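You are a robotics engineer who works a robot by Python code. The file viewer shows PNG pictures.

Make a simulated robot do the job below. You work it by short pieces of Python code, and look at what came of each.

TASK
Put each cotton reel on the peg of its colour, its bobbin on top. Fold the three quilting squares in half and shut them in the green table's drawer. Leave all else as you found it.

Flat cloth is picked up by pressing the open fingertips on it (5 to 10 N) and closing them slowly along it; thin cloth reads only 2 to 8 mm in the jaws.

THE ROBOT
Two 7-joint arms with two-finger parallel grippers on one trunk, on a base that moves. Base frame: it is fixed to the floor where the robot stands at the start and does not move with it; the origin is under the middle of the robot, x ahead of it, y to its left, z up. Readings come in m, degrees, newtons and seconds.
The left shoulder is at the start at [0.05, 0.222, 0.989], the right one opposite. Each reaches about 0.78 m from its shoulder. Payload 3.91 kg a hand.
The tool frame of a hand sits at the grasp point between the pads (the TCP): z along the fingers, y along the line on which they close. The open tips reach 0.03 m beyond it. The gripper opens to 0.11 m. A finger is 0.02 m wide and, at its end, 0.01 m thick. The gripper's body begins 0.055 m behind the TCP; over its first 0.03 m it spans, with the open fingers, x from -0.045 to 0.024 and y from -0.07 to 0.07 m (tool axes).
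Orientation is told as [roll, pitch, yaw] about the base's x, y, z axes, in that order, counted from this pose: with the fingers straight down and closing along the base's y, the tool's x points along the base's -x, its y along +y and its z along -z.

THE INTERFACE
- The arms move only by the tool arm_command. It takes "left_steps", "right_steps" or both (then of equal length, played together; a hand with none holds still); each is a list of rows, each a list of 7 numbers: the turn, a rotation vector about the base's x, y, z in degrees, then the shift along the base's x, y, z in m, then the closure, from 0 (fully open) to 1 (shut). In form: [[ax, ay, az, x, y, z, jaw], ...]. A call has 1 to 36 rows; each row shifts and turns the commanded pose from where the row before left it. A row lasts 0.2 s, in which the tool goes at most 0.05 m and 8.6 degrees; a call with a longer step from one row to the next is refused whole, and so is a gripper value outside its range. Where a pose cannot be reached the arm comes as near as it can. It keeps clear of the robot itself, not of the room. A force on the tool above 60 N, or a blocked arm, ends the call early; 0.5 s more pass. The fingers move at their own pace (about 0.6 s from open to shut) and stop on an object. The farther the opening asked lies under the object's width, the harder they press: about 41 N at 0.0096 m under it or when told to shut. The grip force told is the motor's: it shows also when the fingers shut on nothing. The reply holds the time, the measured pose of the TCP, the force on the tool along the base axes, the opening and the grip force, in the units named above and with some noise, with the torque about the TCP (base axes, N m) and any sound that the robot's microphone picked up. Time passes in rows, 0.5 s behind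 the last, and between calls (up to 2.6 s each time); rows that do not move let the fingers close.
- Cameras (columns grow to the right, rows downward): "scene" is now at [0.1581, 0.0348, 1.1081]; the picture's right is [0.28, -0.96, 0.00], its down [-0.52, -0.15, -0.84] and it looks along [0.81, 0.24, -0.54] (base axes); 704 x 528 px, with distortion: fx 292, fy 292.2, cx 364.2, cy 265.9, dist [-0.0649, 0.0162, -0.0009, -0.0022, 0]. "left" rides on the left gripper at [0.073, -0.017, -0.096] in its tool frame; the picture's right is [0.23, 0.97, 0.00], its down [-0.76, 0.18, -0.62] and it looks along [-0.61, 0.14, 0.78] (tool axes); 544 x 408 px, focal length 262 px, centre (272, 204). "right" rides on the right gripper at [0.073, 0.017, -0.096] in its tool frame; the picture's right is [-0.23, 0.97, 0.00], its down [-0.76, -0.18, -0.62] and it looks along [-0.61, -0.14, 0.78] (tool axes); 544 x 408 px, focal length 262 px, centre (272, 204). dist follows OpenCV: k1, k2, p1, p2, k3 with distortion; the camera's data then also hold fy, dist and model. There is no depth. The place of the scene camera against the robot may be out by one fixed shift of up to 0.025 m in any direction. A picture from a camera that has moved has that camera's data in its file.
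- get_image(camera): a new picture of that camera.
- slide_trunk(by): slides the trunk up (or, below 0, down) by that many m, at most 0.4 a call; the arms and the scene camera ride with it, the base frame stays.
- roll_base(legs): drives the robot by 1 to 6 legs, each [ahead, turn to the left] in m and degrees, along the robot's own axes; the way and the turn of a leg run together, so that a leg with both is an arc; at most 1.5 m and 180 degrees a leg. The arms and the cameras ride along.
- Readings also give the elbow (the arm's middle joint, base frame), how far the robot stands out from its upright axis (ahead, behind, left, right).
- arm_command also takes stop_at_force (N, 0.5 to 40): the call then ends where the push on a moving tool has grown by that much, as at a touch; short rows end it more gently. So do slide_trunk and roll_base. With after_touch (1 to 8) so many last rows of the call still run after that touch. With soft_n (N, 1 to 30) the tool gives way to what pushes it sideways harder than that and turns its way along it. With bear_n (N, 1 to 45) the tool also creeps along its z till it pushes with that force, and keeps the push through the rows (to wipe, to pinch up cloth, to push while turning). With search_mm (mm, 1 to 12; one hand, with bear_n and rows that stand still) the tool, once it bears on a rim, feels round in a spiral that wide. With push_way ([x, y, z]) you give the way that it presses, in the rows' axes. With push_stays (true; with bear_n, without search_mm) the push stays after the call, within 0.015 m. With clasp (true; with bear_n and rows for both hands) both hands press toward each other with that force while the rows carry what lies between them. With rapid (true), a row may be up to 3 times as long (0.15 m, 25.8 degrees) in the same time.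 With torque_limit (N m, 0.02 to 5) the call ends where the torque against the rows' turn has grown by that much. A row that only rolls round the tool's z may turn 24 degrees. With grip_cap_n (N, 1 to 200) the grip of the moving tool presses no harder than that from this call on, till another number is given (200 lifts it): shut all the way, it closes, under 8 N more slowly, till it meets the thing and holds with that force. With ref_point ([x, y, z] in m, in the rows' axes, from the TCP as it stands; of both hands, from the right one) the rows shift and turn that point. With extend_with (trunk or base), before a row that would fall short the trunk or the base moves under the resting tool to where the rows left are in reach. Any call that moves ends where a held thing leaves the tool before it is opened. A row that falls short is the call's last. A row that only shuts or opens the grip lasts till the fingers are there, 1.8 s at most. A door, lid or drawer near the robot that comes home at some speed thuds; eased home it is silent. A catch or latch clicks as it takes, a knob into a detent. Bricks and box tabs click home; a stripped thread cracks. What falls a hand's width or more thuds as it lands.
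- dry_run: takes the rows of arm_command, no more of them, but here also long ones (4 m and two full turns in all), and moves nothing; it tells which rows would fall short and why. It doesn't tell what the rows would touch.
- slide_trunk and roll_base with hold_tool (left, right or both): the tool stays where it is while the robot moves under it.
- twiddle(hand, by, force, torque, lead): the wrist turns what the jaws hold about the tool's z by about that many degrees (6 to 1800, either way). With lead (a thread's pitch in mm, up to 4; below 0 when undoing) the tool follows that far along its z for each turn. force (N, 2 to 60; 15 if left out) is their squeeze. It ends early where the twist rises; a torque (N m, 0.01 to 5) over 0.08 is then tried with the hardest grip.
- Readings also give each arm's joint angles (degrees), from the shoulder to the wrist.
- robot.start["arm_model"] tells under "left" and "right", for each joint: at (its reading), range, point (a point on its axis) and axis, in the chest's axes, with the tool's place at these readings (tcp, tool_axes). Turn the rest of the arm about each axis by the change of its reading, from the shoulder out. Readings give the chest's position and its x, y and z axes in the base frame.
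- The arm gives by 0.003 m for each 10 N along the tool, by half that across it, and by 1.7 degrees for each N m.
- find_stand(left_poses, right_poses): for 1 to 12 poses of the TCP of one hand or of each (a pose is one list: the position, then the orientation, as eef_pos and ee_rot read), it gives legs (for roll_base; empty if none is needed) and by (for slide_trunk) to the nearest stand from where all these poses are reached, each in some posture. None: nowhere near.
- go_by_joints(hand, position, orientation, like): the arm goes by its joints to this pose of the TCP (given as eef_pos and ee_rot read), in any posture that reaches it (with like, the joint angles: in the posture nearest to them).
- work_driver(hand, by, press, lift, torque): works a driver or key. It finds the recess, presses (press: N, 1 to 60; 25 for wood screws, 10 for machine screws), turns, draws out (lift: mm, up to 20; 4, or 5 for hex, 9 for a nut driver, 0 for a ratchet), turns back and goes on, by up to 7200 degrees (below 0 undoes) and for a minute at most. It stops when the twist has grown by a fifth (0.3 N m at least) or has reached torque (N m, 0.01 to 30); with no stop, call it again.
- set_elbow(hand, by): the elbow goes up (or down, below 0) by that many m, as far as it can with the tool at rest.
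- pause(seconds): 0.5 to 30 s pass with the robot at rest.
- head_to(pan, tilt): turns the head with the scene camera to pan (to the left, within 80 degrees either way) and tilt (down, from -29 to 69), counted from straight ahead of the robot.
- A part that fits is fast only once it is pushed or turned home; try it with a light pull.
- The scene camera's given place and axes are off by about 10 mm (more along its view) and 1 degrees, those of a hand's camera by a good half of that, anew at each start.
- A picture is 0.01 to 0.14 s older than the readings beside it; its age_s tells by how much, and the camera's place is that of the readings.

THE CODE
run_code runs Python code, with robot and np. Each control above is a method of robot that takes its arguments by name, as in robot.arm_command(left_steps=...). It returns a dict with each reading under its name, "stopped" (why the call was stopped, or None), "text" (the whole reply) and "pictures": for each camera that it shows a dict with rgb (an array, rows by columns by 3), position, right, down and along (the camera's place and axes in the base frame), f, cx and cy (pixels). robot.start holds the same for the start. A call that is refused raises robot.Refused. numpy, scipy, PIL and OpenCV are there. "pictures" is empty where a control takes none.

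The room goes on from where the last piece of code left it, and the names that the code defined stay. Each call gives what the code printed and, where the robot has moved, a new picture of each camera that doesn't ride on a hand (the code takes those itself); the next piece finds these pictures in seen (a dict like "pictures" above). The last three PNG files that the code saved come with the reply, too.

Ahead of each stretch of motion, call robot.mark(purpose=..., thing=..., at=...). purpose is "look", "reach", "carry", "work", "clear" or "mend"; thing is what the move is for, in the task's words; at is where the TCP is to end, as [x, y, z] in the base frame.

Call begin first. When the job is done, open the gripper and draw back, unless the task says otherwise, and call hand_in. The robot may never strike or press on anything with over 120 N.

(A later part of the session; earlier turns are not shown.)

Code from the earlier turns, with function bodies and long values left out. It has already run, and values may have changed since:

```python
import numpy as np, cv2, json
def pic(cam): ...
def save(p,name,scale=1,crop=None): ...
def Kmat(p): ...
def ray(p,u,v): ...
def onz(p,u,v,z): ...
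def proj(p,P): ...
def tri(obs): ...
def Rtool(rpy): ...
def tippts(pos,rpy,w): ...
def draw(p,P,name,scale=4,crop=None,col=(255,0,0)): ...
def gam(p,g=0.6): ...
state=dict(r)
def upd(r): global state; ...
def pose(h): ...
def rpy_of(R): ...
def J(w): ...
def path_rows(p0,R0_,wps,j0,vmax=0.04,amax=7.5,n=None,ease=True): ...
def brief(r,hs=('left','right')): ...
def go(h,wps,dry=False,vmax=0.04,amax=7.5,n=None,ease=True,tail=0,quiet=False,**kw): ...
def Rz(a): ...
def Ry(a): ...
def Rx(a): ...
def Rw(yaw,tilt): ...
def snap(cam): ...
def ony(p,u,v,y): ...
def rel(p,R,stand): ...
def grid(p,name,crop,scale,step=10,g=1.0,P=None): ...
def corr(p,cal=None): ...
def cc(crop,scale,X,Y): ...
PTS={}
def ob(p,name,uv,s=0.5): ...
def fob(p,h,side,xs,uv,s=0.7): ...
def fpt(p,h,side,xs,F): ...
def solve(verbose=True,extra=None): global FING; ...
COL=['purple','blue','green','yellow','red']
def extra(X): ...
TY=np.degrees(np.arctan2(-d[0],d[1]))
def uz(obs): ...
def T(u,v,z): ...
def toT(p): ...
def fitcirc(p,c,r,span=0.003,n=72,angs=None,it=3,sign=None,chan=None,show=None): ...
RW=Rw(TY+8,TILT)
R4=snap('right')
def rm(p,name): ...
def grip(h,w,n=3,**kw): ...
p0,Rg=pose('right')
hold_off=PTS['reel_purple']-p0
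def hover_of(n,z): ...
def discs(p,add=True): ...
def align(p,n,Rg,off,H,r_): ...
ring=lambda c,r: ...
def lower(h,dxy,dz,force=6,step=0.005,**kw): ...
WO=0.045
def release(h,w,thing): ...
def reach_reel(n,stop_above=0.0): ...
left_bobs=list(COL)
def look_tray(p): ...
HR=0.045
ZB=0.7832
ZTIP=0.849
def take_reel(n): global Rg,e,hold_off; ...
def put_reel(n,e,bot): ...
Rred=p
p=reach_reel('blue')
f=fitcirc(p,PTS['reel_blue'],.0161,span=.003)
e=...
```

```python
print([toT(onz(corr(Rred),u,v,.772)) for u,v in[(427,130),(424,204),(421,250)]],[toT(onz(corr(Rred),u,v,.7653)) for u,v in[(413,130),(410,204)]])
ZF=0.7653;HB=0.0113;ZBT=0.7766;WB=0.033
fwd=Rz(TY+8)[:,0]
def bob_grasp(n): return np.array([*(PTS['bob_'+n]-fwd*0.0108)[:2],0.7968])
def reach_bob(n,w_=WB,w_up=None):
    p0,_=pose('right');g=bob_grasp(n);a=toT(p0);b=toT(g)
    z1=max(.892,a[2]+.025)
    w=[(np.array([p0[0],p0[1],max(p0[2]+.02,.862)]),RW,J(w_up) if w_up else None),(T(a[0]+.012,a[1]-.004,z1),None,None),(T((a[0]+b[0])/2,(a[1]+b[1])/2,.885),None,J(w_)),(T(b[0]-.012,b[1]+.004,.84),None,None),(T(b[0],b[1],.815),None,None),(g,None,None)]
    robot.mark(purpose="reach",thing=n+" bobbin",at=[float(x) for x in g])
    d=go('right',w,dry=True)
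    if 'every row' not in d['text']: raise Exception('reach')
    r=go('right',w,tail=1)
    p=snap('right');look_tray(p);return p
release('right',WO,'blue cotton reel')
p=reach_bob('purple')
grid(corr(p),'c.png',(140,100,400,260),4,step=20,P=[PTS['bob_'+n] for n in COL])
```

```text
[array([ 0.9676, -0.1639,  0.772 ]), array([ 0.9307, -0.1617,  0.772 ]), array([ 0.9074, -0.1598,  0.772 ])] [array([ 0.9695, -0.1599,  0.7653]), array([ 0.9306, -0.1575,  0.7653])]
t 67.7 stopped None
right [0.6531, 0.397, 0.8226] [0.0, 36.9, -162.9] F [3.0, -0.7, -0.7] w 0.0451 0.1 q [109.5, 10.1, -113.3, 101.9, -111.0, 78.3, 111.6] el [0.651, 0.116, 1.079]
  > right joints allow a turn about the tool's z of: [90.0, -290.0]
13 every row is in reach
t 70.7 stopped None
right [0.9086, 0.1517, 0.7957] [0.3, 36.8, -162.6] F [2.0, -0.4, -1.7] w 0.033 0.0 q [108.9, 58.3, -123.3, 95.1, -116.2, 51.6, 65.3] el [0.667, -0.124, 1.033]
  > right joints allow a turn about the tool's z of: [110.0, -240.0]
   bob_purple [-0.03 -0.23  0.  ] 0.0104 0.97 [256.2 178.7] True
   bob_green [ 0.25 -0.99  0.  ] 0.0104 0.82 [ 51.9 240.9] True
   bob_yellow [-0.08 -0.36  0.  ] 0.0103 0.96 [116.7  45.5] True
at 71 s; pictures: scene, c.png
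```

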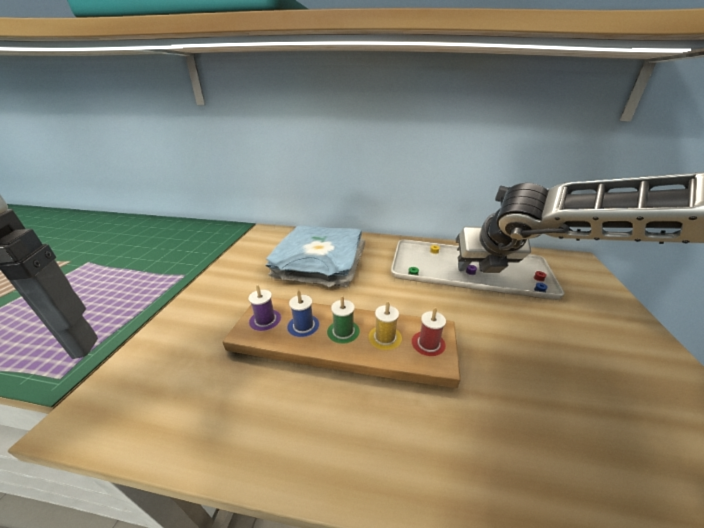

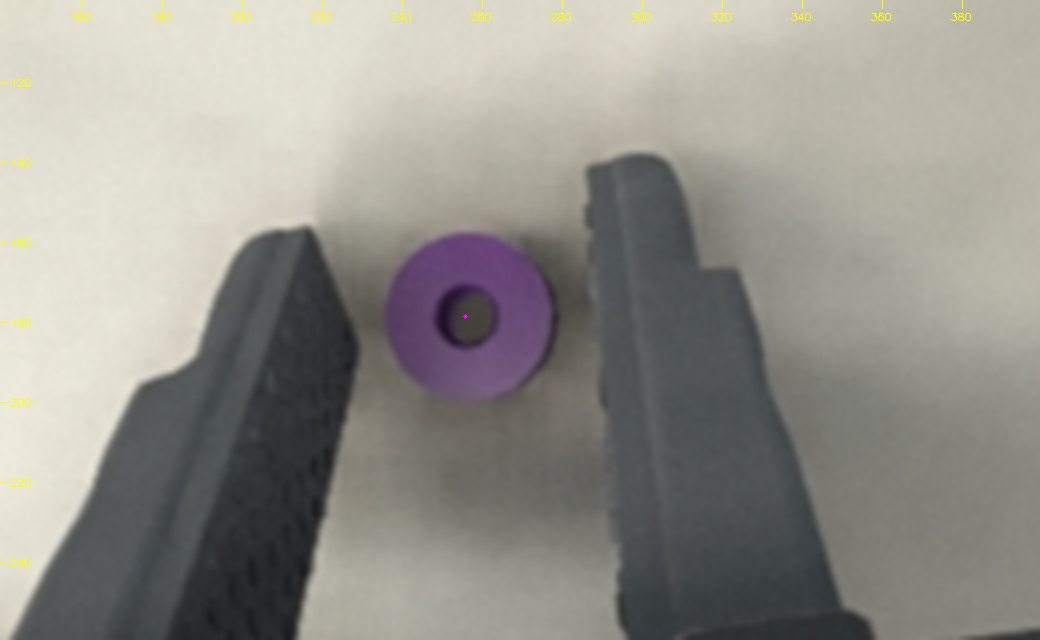

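```python
ZRT=ZB+HR
def take_bob(n):
    global Rg,hold_off,e
    grip('right',0.0155)
    left_bobs.remove(n)
    p=snap('right');p0,Rg=pose('right')
    f=fitcirc(p,PTS['bob_'+n],.0104,span=.002);hold_off=f['c']-p0;print('hold',hold_off,f['inl'],f['r'],f['uv'])
    zh=ZTIP+0.005+HB-hold_off[2]
    hv=hover_of(n,zh);a=toT(p0);b=toT(hv)
    w=[(p0+[0,0,.025],RW,None),(T(a[0]-.02,a[1]+.008,.855),None,None),(T((a[0]+b[0])/2,(a[1]+b[1])/2,.897),None,None),(T(b[0]+.02,b[1]-.01,zh+.009),None,None),(hv,None,None)]
    robot.mark(purpose="carry",thing=n+" bobbin",at=[float(x) for x in hover_of(n,ZRT+HB-hold_off[2])])
    d=go('right',w,dry=True)
    if 'every row' not in d['text']: raise Exception('reach')
    go('right',w,tail=1)
    p=snap('right');e,bot=align(p,n,Rg,hold_off,HB,.0104)
    grid(corr(p),'a.png',(100,100,544,280),3,step=20,P=[PTS[k+m] for k in('tip_','base_') for m in COL])
    return e,bot
def put_bob(n,e,bot):
    r=lower('right',e,bot[2]-ZRT+0.0000)
    p=snap('right');grid(corr(p),'b.png',(100,100,544,280),3,step=20,P=[PTS[k+m] for k in('tip_','base_') for m in COL])
    z=pose('right')[0][2]+hold_off[2]-HB;print('bobbin bottom above reel mm',(z-ZRT)*1e3)
    return r['stopped'] is None and z-ZRT<.003
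e,bot=take_bob('purple')
```

```text
t 71.2 stopped None
right [0.9084, 0.1518, 0.7966] [0.3, 37.3, -162.6] F [2.5, -0.5, -1.8] w 0.0195 17.1 q [108.9, 58.5, -123.3, 95.5, -117.1, 51.5, 65.9] el [0.667, -0.125, 1.032]
  > right joints allow a turn about the tool's z of: [110.0, -240.0]
hold [ 0.0101  0.0022 -0.02  ] 0.7222222222222222 0.010549416721517713 [258.5175 178.8014]
13 every row is in reach
t 74.3 stopped None
right [0.6337, 0.4568, 0.8852] [-0.3, 36.8, -163.0] F [2.6, 1.2, -0.3] w 0.0195 17.6 q [113.3, 0.3, -107.3, 87.0, -102.1, 81.6, 103.4] el [0.618, 0.157, 1.101]
  > right joints allow a turn about the tool's z of: [70.0, -270.0]
  held top: seen-expected mm [0.11 0.51 0.  ] r 0.0103 0.65 hole [-0.    0.07  0.  ] [257.7219 178.6901]
  disc blue [0.2  0.24 0.  ] 0.0237 0.68
  disc green [0.11 0.2  0.  ] 0.0237 0.76
  bottom [0.6436 0.4597 0.8538] error to peg mm [ 0.56 -0.77]
at 74 s; pictures: scene, a.png
```

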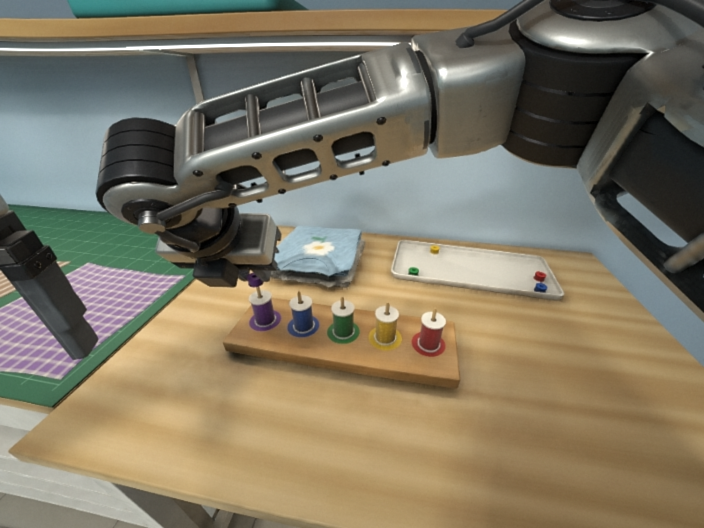

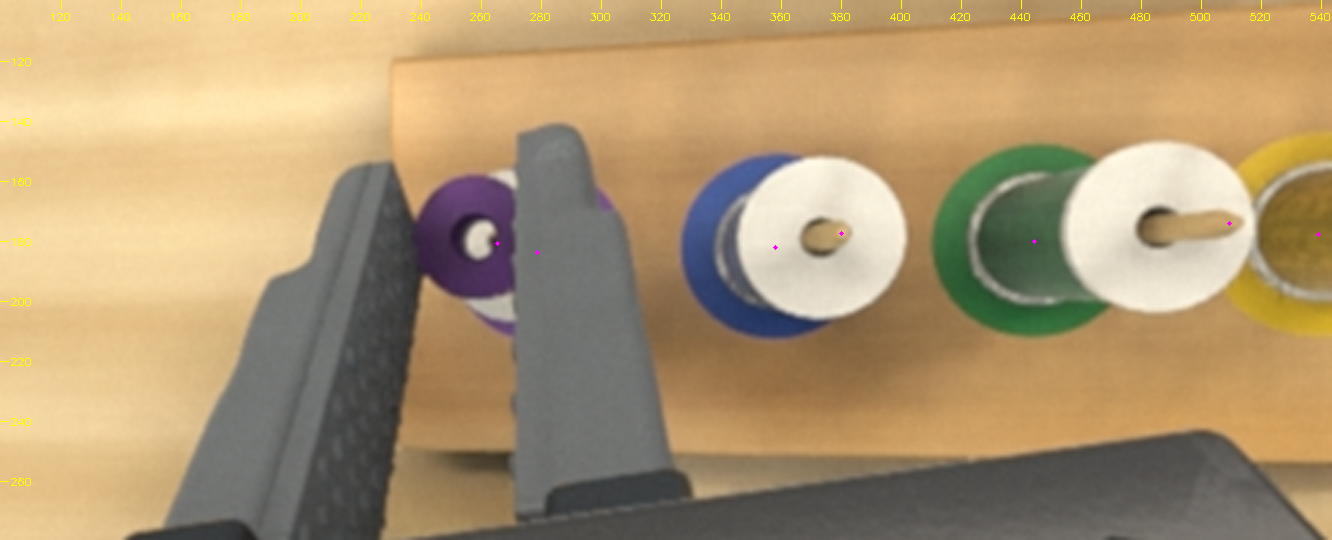

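```python
ok=put_bob('purple',e,bot);print(ok)
```

```text
t 75.8 stopped None
right [0.6342, 0.4558, 0.8607] [-0.3, 37.0, -162.9] F [3.1, 0.5, 0.5] w 0.0195 17.4 q [111.1, 0.0, -109.2, 87.9, -104.6, 80.1, 105.7] el [0.621, 0.16, 1.09]
  > right joints allow a turn about the tool's z of: [70.0, -280.0]
bobbin bottom above reel mm 1.1735400269728968
True
at 76 s; pictures: scene, b.png
```

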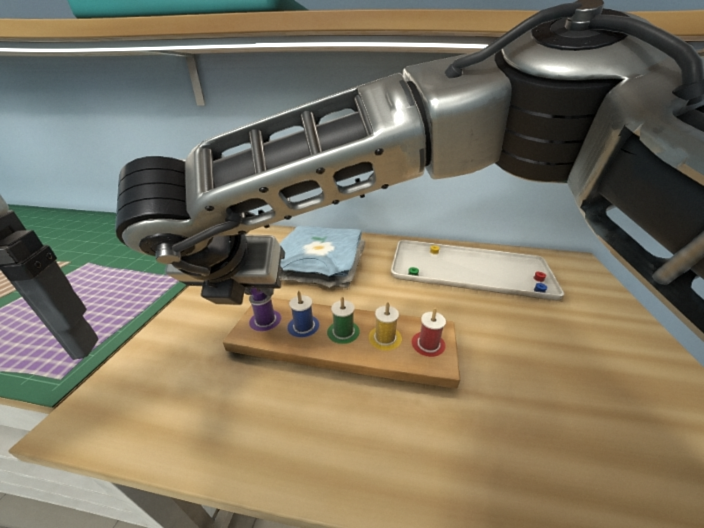

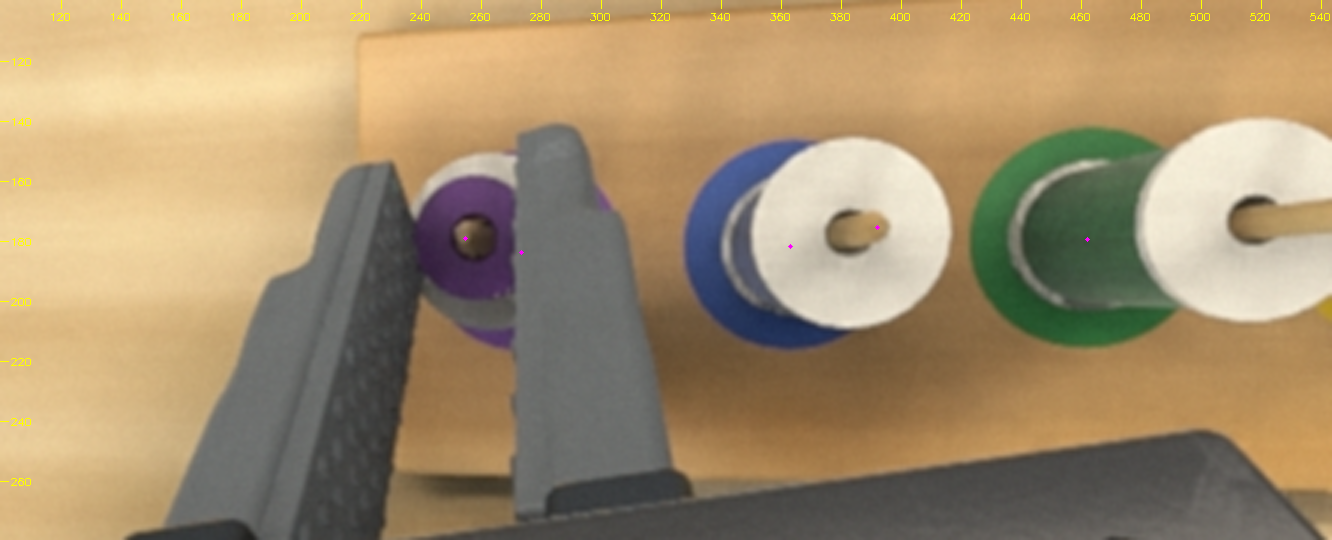

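```python
def do_bob(n,prev,w_=WB):
    global e,bot
    release('right',WB,prev+' bobbin')
    p=reach_bob(n,w_)
    grid(corr(p),'c.png',(140,100,400,260),3,step=20,P=[PTS['bob_'+m] for m in COL])
    f=fitcirc(p,PTS['bob_'+n],.0104,span=.003);PTS['bob_'+n]=f['c']
    d=(f['c']-pose('right')[0]-fwd*.0108)[:2];print('grasp offset mm',d*1e3,f['inl'])
    if np.linalg.norm(d)<.0025:
        e,bot=take_bob(n)
        if np.linalg.norm(e)<.002: ok=put_bob(n,e,bot);print(ok);return ok
do_bob('green','purple')
```

```text
t 76.4 stopped None
right [0.634, 0.4557, 0.8589] [-0.1, 36.8, -162.8] F [3.6, -0.3, -0.1] w 0.0333 0.0 q [110.9, -0.1, -109.3, 87.9, -104.5, 80.1, 105.6] el [0.621, 0.16, 1.089]
  > right joints allow a turn about the tool's z of: [70.0, -280.0]
11 every row is in reach
t 79.2 stopped None
right [0.8605, 0.2645, 0.7974] [-0.1, 36.8, -162.8] F [2.5, 0.2, -1.4] w 0.0333 0.1 q [105.7, 40.9, -119.8, 93.6, -117.5, 58.4, 80.7] el [0.688, -0.035, 1.043]
  > right joints allow a turn about the tool's z of: [100.0, -260.0]
   bob_green [ 0.   -0.34  0.  ] 0.0105 1.0 [257.6 178.8] True
grasp offset mm [-0.2577 -0.2819] 0.9861111111111112
t 79.8 stopped None
right [0.8606, 0.2644, 0.7971] [-0.1, 36.7, -162.8] F [2.5, 0.3, -1.7] w 0.0198 17.8 q [105.7, 40.9, -119.8, 93.5, -117.5, 58.4, 80.7] el [0.688, -0.035, 1.043]
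  > right joints allow a turn about the tool's z of: [100.0, -260.0]
hold [ 0.0101  0.0027 -0.0205] 0.6944444444444444 0.010502427261041197 [258.0226 178.6676]
9 every row is in reach
t 82.0 stopped None
right [0.6502, 0.3337, 0.8856] [-0.2, 37.3, -162.9] F [1.7, -1.6, -2.0] w 0.0198 18.0 q [119.4, 22.0, -110.1, 116.3, -105.0, 82.1, 110.3] el [0.657, 0.049, 1.12]
  > right joints allow a turn about the tool's z of: [80.0, -280.0]
  held top: seen-expected mm [0.   0.14 0.  ] r 0.0103 0.74 hole [-0.09 -0.44  0.  ] [257.7308 178.5747]
  disc purple [ 0.18 -0.1   0.  ] 0.0237 0.65
  disc yellow [0.19 0.11 0.  ] 0.0236 0.61
  disc red [ 0.14 -0.27  0.  ] 0.0237 0.82
  bottom [0.6606 0.3366 0.8539] error to peg mm [ 0.43 -0.81]
t 84.3 stopped stopped in row 6 (right hand): the force on the tool changed by as much as was asked; the commanded pose now lies on the row's line, as far along as the tool got
right [0.6512, 0.3325, 0.8611] [-0.1, 37.3, -162.8] F [1.7, -0.9, 1.5] w 0.0198 17.7 q [116.7, 21.7, -112.1, 117.1, -108.7, 81.1, 112.6] el [0.662, 0.054, 1.108]
  > right joints allow a turn about the tool's z of: [80.0, -290.0]
  > stopped in row 6 (right hand): the force on the tool changed by as much as was asked; the commanded pose now lies on the row's line, as far along as the tool got
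bobbin bottom above reel mm 1.0864015180277464
False
at 84 s; pictures: scene, c.png, a.png, b.png
```

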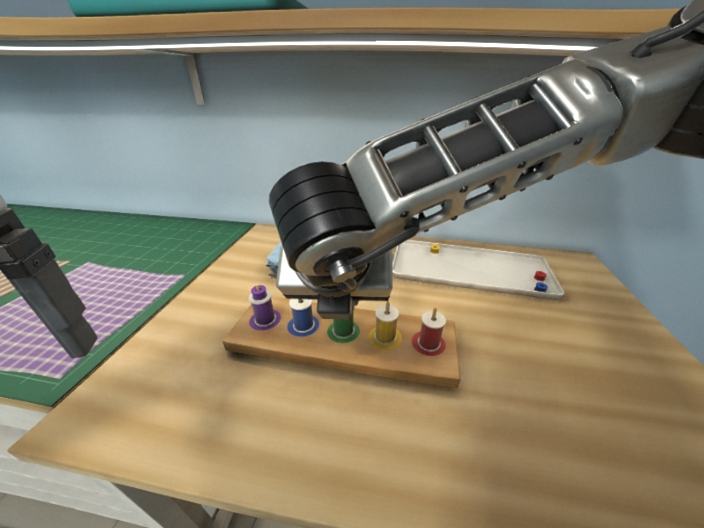

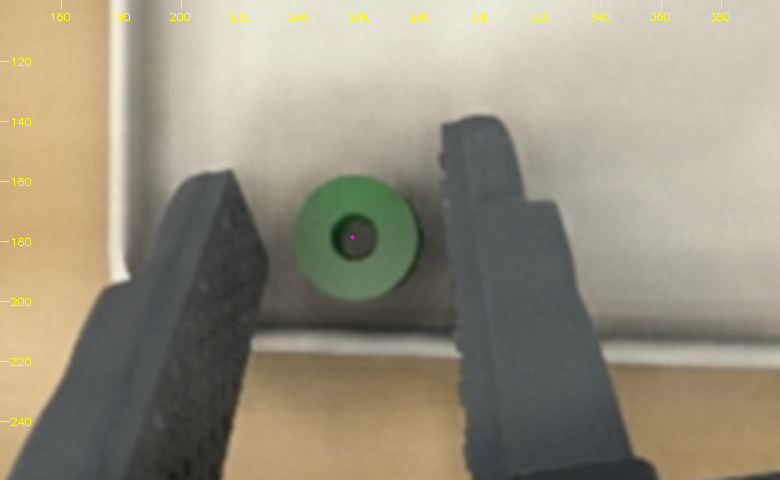

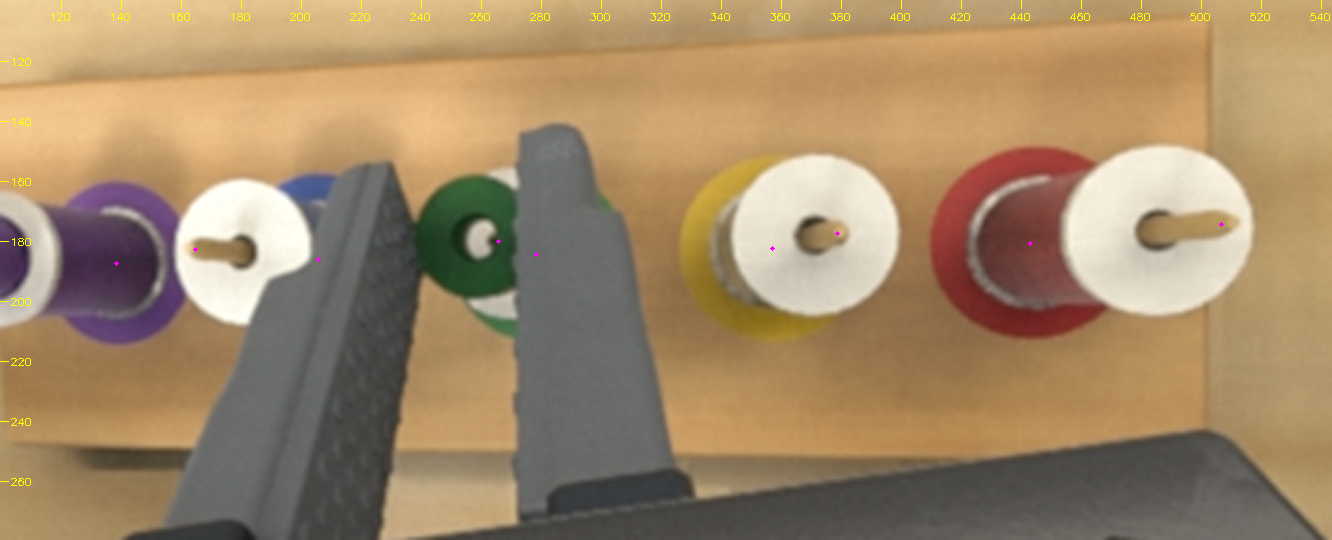

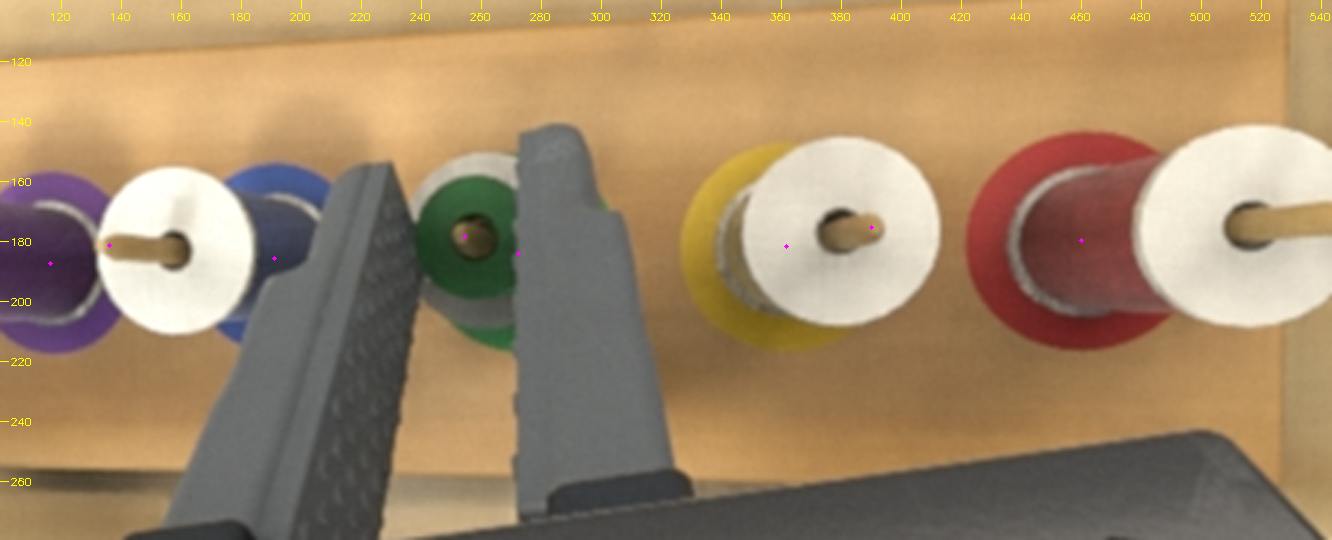

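```python
ZRT=ZB+HR+0.0008
print(do_bob('yellow','green'))
```

```text
t 84.7 stopped None
right [0.6504, 0.3321, 0.8609] [-0.1, 37.2, -162.8] F [1.8, 0.4, 0.3] w 0.0326 0.1 q [116.7, 21.7, -112.0, 117.2, -108.7, 81.2, 112.8] el [0.662, 0.054, 1.108]
  > right joints allow a turn about the tool's z of: [80.0, -290.0]
12 every row is in reach
t 87.5 stopped None
right [0.9696, 0.234, 0.7964] [-0.1, 37.0, -162.8] F [3.8, 1.0, -2.2] w 0.0326 0.0 q [99.7, 39.1, -116.6, 67.0, -105.3, 48.6, 55.0] el [0.692, -0.023, 1.02]
  > right joints allow a turn about the tool's z of: [120.0, -230.0]
   bob_yellow [0.45 0.18 0.  ] 0.0105 0.89 [256.9 178.8] True
grasp offset mm [-0.3241  0.0012] 0.9027777777777778
t 88.1 stopped None
right [0.9694, 0.2342, 0.7964] [-0.1, 37.0, -162.7] F [3.3, 0.9, -2.1] w 0.0198 17.0 q [99.7, 39.1, -116.6, 67.1, -105.3, 48.6, 55.0] el [0.692, -0.023, 1.02]
  > right joints allow a turn about the tool's z of: [120.0, -230.0]
hold [ 0.0104  0.0028 -0.0198] 0.6944444444444444 0.010394027421726333 [257.6393 178.008 ]
11 every row is in reach
t 91.3 stopped None
right [0.6596, 0.272, 0.8855] [-0.1, 37.0, -162.8] F [1.7, -1.3, 0.1] w 0.0198 17.2 q [121.8, 34.3, -111.6, 127.6, -106.9, 82.7, 109.0] el [0.665, -0.0151, 1.116]
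  > right joints allow a turn about the tool's z of: [80.0, -280.0]
  held top: seen-expected mm [-0.11  0.17  0.  ] r 0.0103 0.75 hole [-0.15 -0.23  0.  ] [257.323  178.2109]
  disc blue [ 0.26 -0.22  0.  ] 0.0236 0.61
  bottom [0.6699 0.275  0.8544] error to peg mm [-0.21 -0.45]
t 93.0 stopped None
right [0.6594, 0.2718, 0.8604] [-0.1, 37.1, -162.8] F [3.5, -0.2, 2.2] w 0.0198 16.9 q [118.5, 33.6, -113.7, 128.4, -111.6, 81.9, 112.0] el [0.671, -0.008, 1.1031]
  > right joints allow a turn about the tool's z of: [80.0, -290.0]
bobbin bottom above reel mm 0.27068142906483406
True
True
at 93 s; pictures: scene, c.png, a.png, b.png
```

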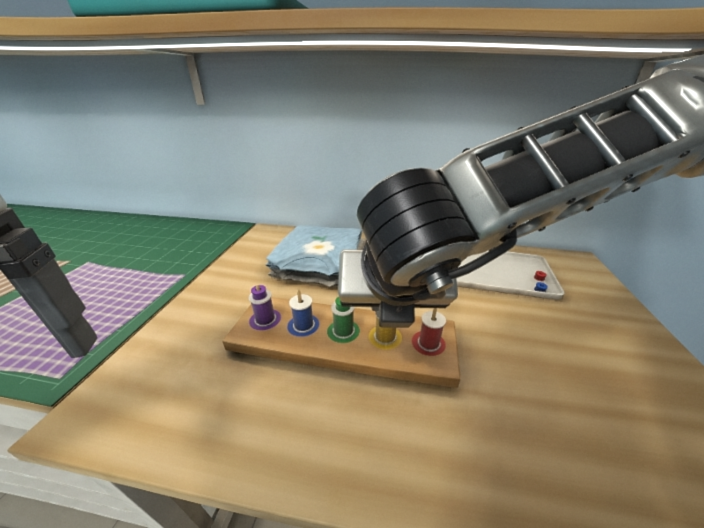

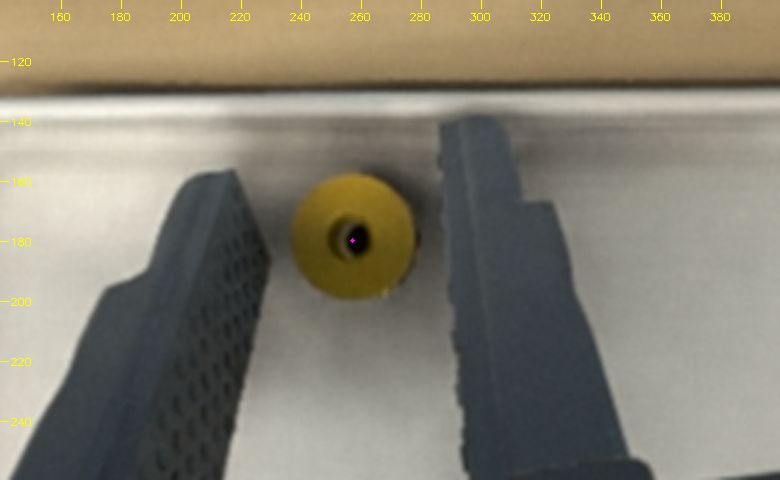

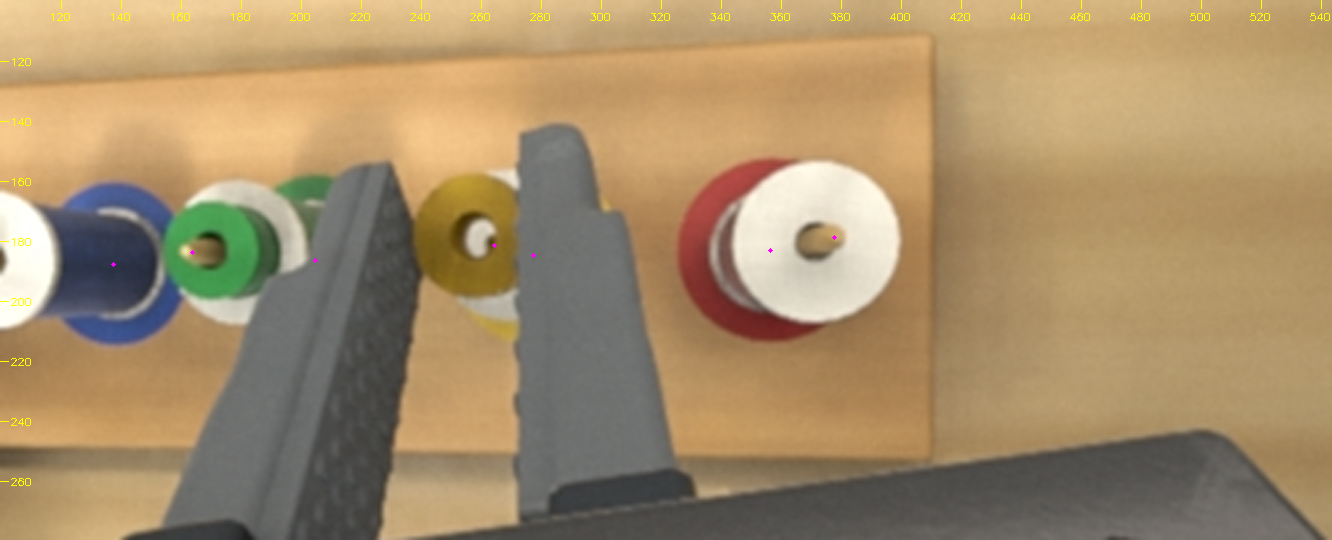

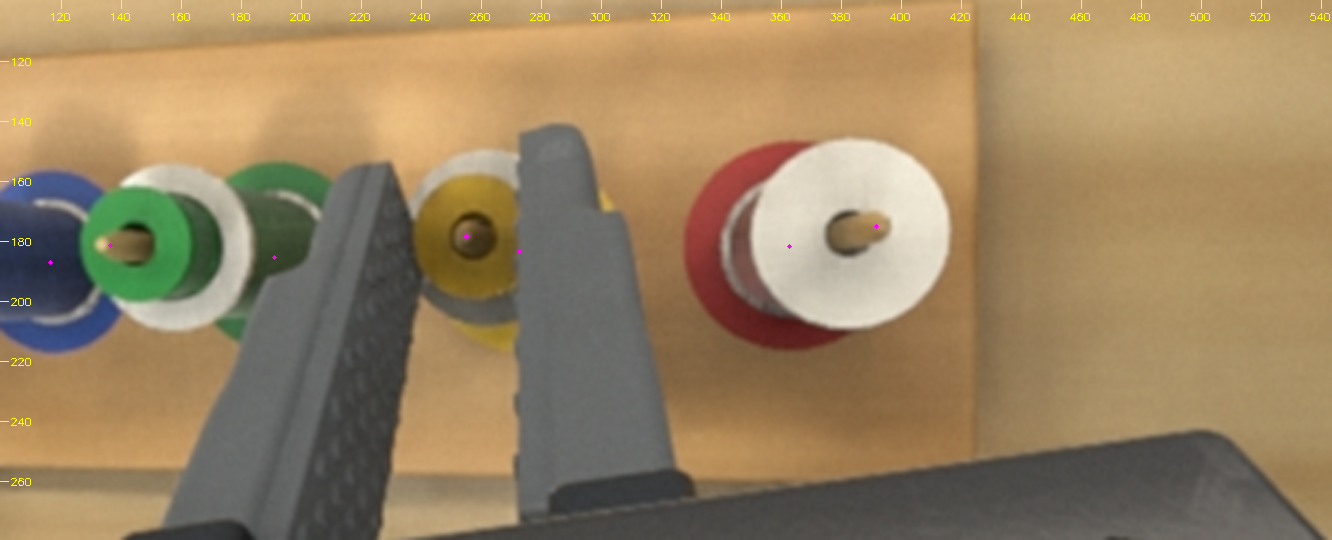

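```python
f=fitcirc(R4,PTS['bob_blue'],.0104,span=.004);print('blue from R4',f['c']-PTS['bob_blue'],f['r'],f['inl'],len(f['E']))
f=fitcirc(Rred,PTS['bob_red'],.0104,span=.003);PTS['bob_red']=f['c']+[0,0.0005,0]
print(do_bob('red','yellow',0.028))
```

```text
Traceback (most recent call last):
  File "code33", line 2, in <module>
    f=fitcirc(R4,PTS['bob_blue'],.0104,span=.004);print('blue from R4',f['c']-PTS['bob_blue'],f['r'],f['inl'],len(f['E']))
  File "code16", line 24, in fitcirc
    s=E[rng.choice(len(E),3,replace=False),:2]
        ~~~~~~~~~~^^^^^^^^^^^^^^^^^^^^^^^^
ValueError: a must be a positive integer unless no samples are taken
at 93 s; pictures: none, as the robot has not moved
```

```python
print(proj(corr(R4),ring(PTS['bob_blue'],.0104)+ring(PTS['bob_blue']-[0,0,HB],.0104)).round(1)[[3,15]])
f=fitcirc(Rred,PTS['bob_red'],.0104,span=.003);PTS['bob_red']=f['c']+[0,0.0005,0]
print(do_bob('red','yellow',0.028))
```

```text
[[539.9 225.8]
 [526.  223.9]]
t 93.6 stopped None
right [0.6592, 0.2719, 0.8592] [-0.1, 37.1, -163.2] F [3.5, -1.4, -0.1] w 0.033 0.1 q [118.4, 33.3, -113.8, 128.3, -111.6, 82.2, 112.5] el [0.671, -0.007, 1.103]
  > right joints allow a turn about the tool's z of: [80.0, -290.0]
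13 every row is in reach
t 96.6 stopped None
right [0.9311, 0.0151, 0.7978] [0.3, 36.9, -162.4] F [3.1, 1.1, -0.7] w 0.0298 0.0 q [113.2, 78.7, -124.2, 94.3, -110.1, 47.7, 40.6] el [0.614, -0.211, 1.007]
  > right joints allow a turn about the tool's z of: [130.0, -210.0]
   bob_blue [-0.1  -1.69  0.  ] 0.0104 0.35 [237.6 263.4] False
   bob_red [ 0.06 -1.49  0.  ] 0.0104 0.88 [259.2 179.1] True
grasp offset mm [-0.3404 -1.1842] 0.875
t 97.2 stopped None
right [0.9309, 0.015, 0.7976] [0.3, 36.9, -162.4] F [3.2, 1.1, -0.7] w 0.0195 14.4 q [113.2, 78.7, -124.2, 94.3, -110.1, 47.8, 40.6] el [0.614, -0.211, 1.006]
  > right joints allow a turn about the tool's z of: [130.0, -210.0]
hold [ 0.0103  0.0024 -0.021 ] 0.6111111111111112 0.01043484472198046 [258.3663 178.4655]
11 every row is in reach
t 99.8 stopped None
right [0.6668, 0.2113, 0.8862] [-0.2, 37.1, -162.8] F [2.0, -0.9, 0.4] w 0.0195 14.9 q [120.6, 48.9, -109.6, 137.3, -110.1, 86.1, 104.1] el [0.666, -0.086, 1.089]
  > right joints allow a turn about the tool's z of: [70.0, -280.0]
  held top: seen-expected mm [-0.01  0.17  0.  ] r 0.0103 0.71 hole [-0.22 -0.48  0.  ] [257.9674 178.3545]
  bottom [0.6771 0.2141 0.8539] error to peg mm [ 0.76 -0.8 ]
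t 101.2 stopped None
right [0.6683, 0.2102, 0.8617] [-0.2, 37.2, -162.8] F [-0.7, -0.2, 0.6] w 0.0195 14.5 q [117.0, 48.9, -111.9, 138.1, -115.6, 85.2, 106.2] el [0.671, -0.083, 1.076]
  > right joints allow a turn about the tool's z of: [70.0, -290.0]
bobbin bottom above reel mm 0.37944383559951333
True
True
at 101 s; pictures: scene, c.png, a.png, b.png
```

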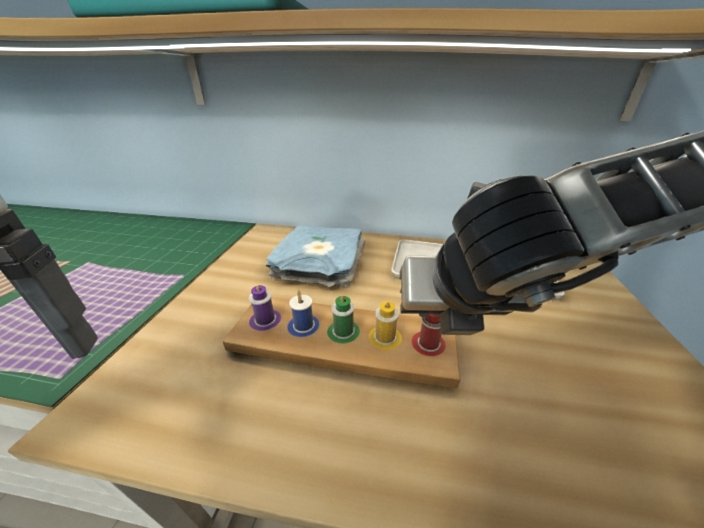

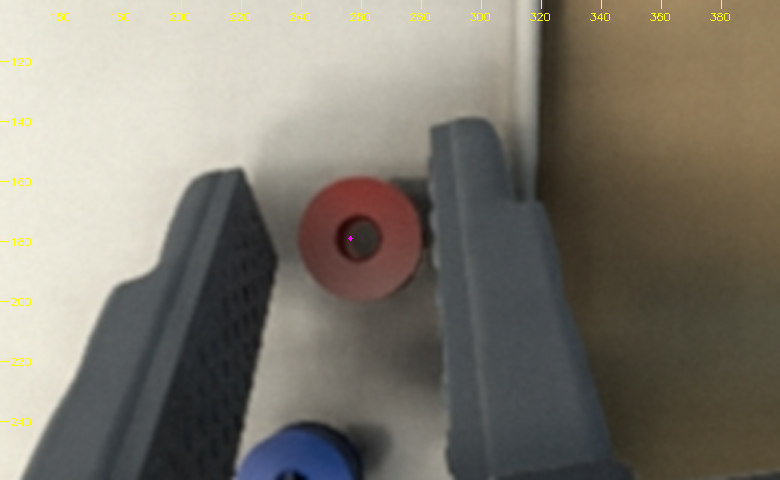

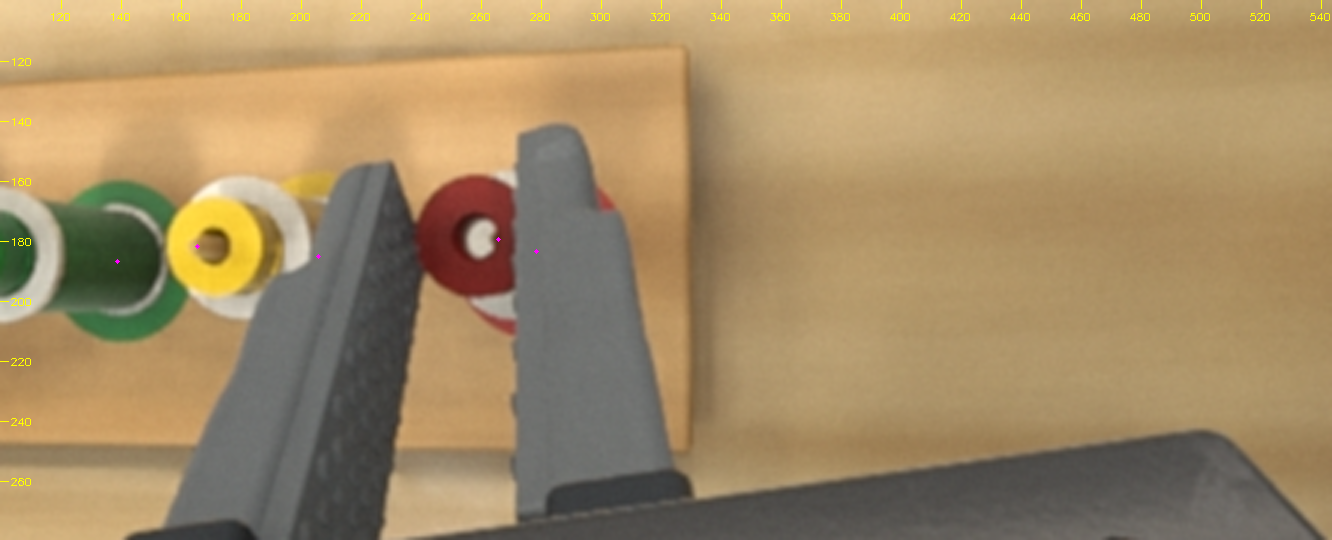

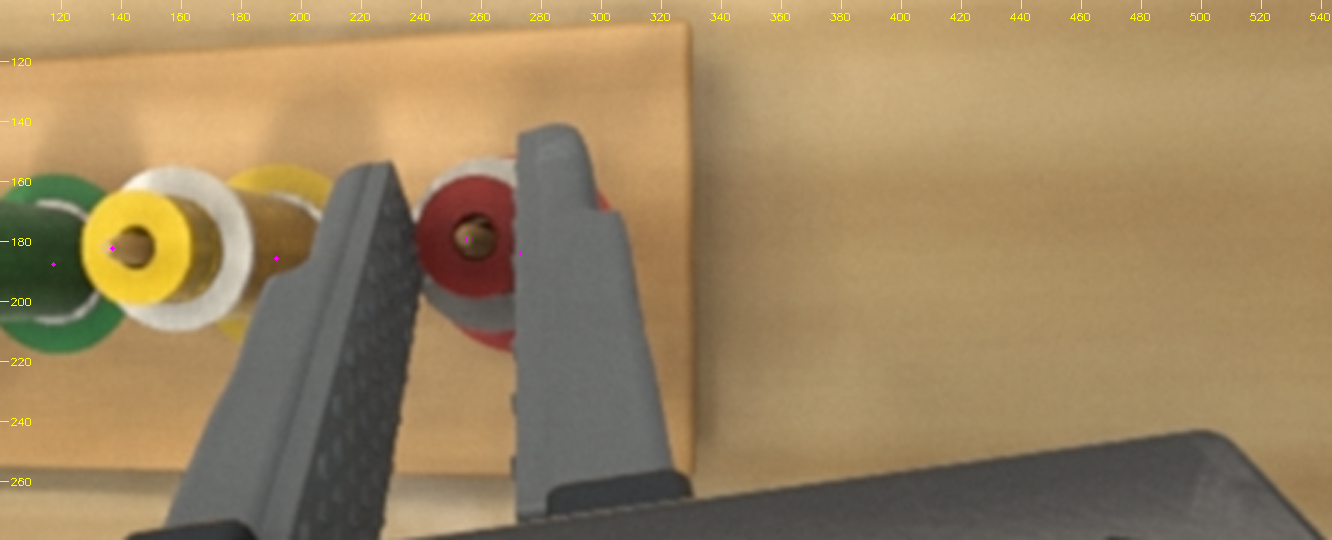

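```python
PTS['bob_blue']=PTS['bob_blue']+[-0.0001,-0.0016,0]
print(do_bob('blue','red'))
```

```text
t 101.7 stopped None
right [0.6681, 0.2101, 0.8605] [-0.2, 37.2, -162.8] F [-1.3, 0.3, -0.4] w 0.0336 0.1 q [116.8, 48.9, -112.0, 138.2, -115.8, 85.2, 106.4] el [0.671, -0.082, 1.076]
  > right joints allow a turn about the tool's z of: [70.0, -290.0]
11 every row is in reach
t 104.4 stopped None
right [0.8864, 0.02, 0.7972] [0.1, 36.8, -162.9] F [2.1, -1.5, -0.1] w 0.0336 0.1 q [107.7, 85.0, -116.1, 106.3, -117.5, 53.6, 47.4] el [0.594, -0.232, 0.993]
  > right joints allow a turn about the tool's z of: [120.0, -220.0]
   bob_blue [-0.14  0.02  0.  ] 0.0105 0.96 [256.8 178.8] True
grasp offset mm [-0.2184  0.0635] 0.9583333333333334
t 104.9 stopped None
right [0.8864, 0.02, 0.7972] [0.1, 36.9, -162.9] F [2.2, -1.5, -0.2] w 0.0202 18.6 q [107.7, 85.1, -116.1, 106.3, -117.5, 53.6, 47.5] el [0.594, -0.232, 0.992]
  > right joints allow a turn about the tool's z of: [120.0, -220.0]
hold [ 0.0103  0.0027 -0.0206] 0.6944444444444444 0.010417462936329178 [257.9293 178.3487]
15 every row is in reach
t 108.3 stopped None
right [0.6421, 0.3961, 0.886] [0.1, 36.9, -162.9] F [1.7, 0.3, 0.5] w 0.0202 18.4 q [109.8, 12.6, -101.2, 102.3, -108.3, 89.0, 105.8] el [0.655, 0.105, 1.083]
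  > right joints allow a turn about the tool's z of: [80.0, -280.0]
  held top: seen-expected mm [-0.04 -0.14  0.  ] r 0.0103 0.71 hole [-0.14 -0.62  0.  ] [257.972  178.2993]
  disc green [0.15 0.03 0.  ] 0.0237 0.61
  disc yellow [0.11 0.04 0.  ] 0.0238 0.78
  bottom [0.6523 0.3987 0.8541] error to peg mm [ 0.16 -1.39]
t 109.9 stopped None
right [0.6422, 0.3937, 0.8614] [0.1, 36.9, -162.9] F [3.2, -0.9, 1.3] w 0.0202 18.8 q [107.4, 12.6, -103.2, 103.5, -111.1, 87.7, 107.9] el [0.658, 0.107, 1.071]
  > right joints allow a turn about the tool's z of: [80.0, -280.0]
bobbin bottom above reel mm 0.48468089564368544
True
True
at 110 s; pictures: scene, c.png, a.png, b.png
```

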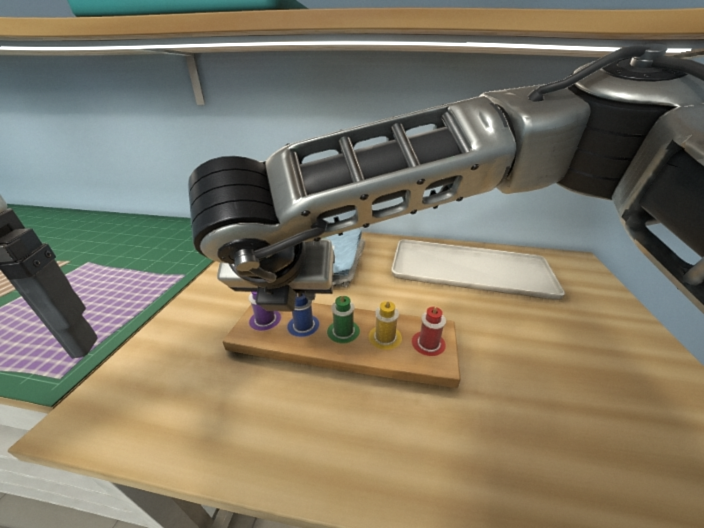

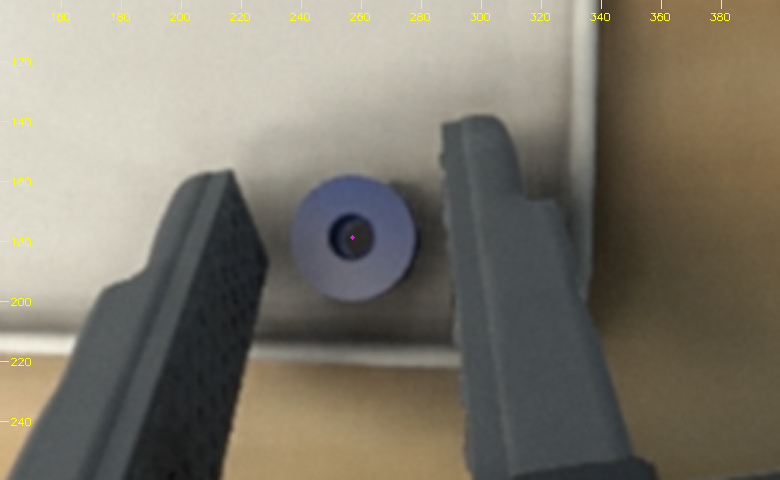

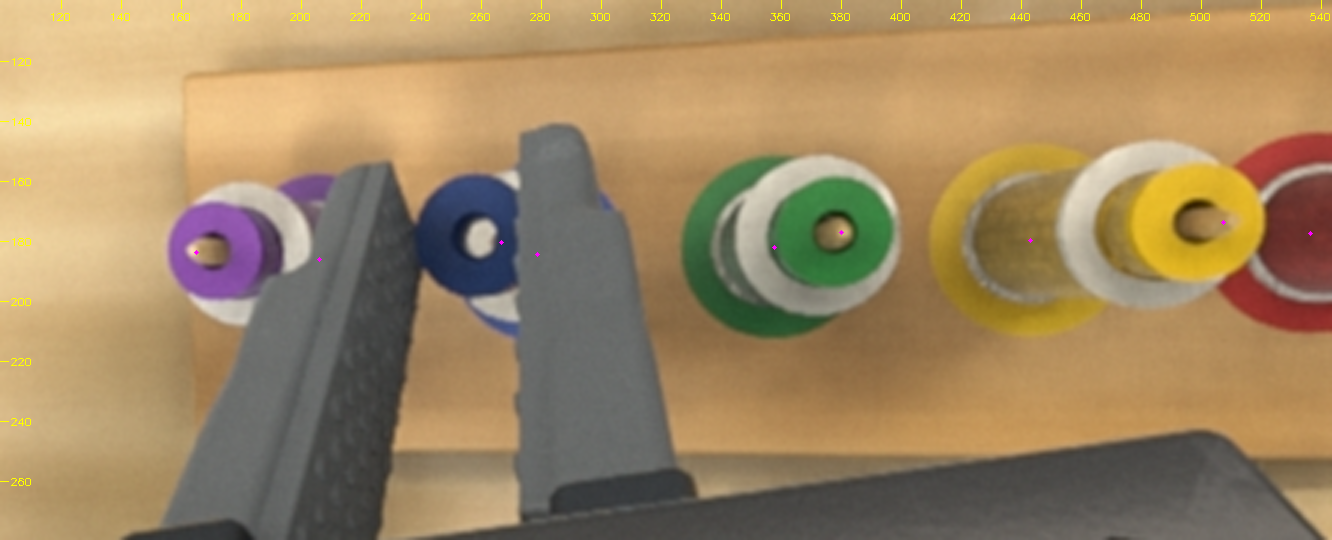

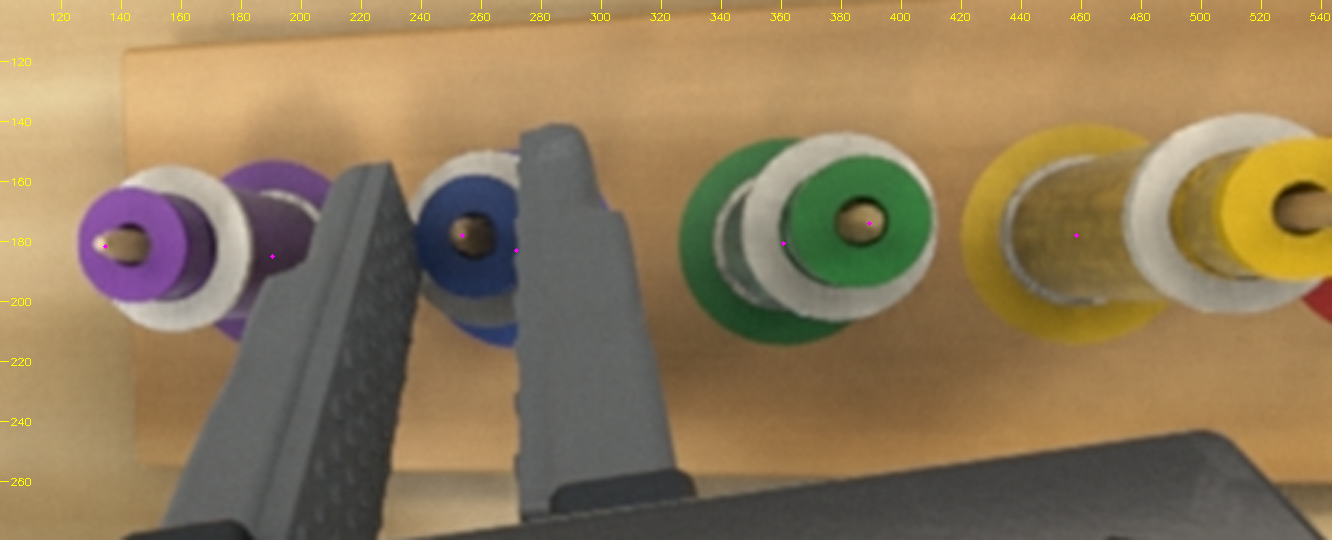

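```python
release('right',WB,'blue bobbin')
p0,_=pose('right')
def B(x,y,z):
    bx,by,bh=state['robot x, y, heading'];return np.array([bx,by,0])+Rz(bh)@np.array([x,y,z])
tp=B(0.36,-0.17,0.97)
robot.mark(purpose="clear",thing="blue bobbin",at=[float(x) for x in tp])
w=[(p0+[0,0,.025],RW,None),(p0+[-.005,-.01,.06],None,None),(tp,Rw(33,10),J(0.06))]
go('right',w,dry=True);go('right',w)
Sdone=snap('scene');save(Sdone,'a.png',4,(210,260,480,400))
robot.mark(purpose="look",thing="green table and quilting squares",at=[float(x) for x in tp])
r=upd(robot.head_to(pan=45,tilt=35))
S4=snap('scene');L4=snap('left');save(S4,'b.png',2);save(L4,'c.png',2)
```

```text
t 110.4 stopped None
right [0.6421, 0.3937, 0.8602] [0.1, 36.9, -162.9] F [2.3, -1.2, -0.8] w 0.033 0.1 q [107.3, 12.6, -103.3, 103.5, -111.3, 87.6, 108.1] el [0.658, 0.107, 1.071]
  > right joints allow a turn about the tool's z of: [80.0, -280.0]
8 every row is in reach
t 112.6 stopped None
right [0.629, 0.2019, 0.9708] [-0.2, 10.1, -147.0] F [2.4, -1.2, -0.9] w 0.0605 0.1 q [117.1, 49.8, -84.7, 119.8, -71.1, 99.8, 72.2] el [0.667, -0.088, 1.084]
  > right joints allow a turn about the tool's z of: [100.0, -240.0]
at 114 s; pictures: scene, a.png, b.png, c.png
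```

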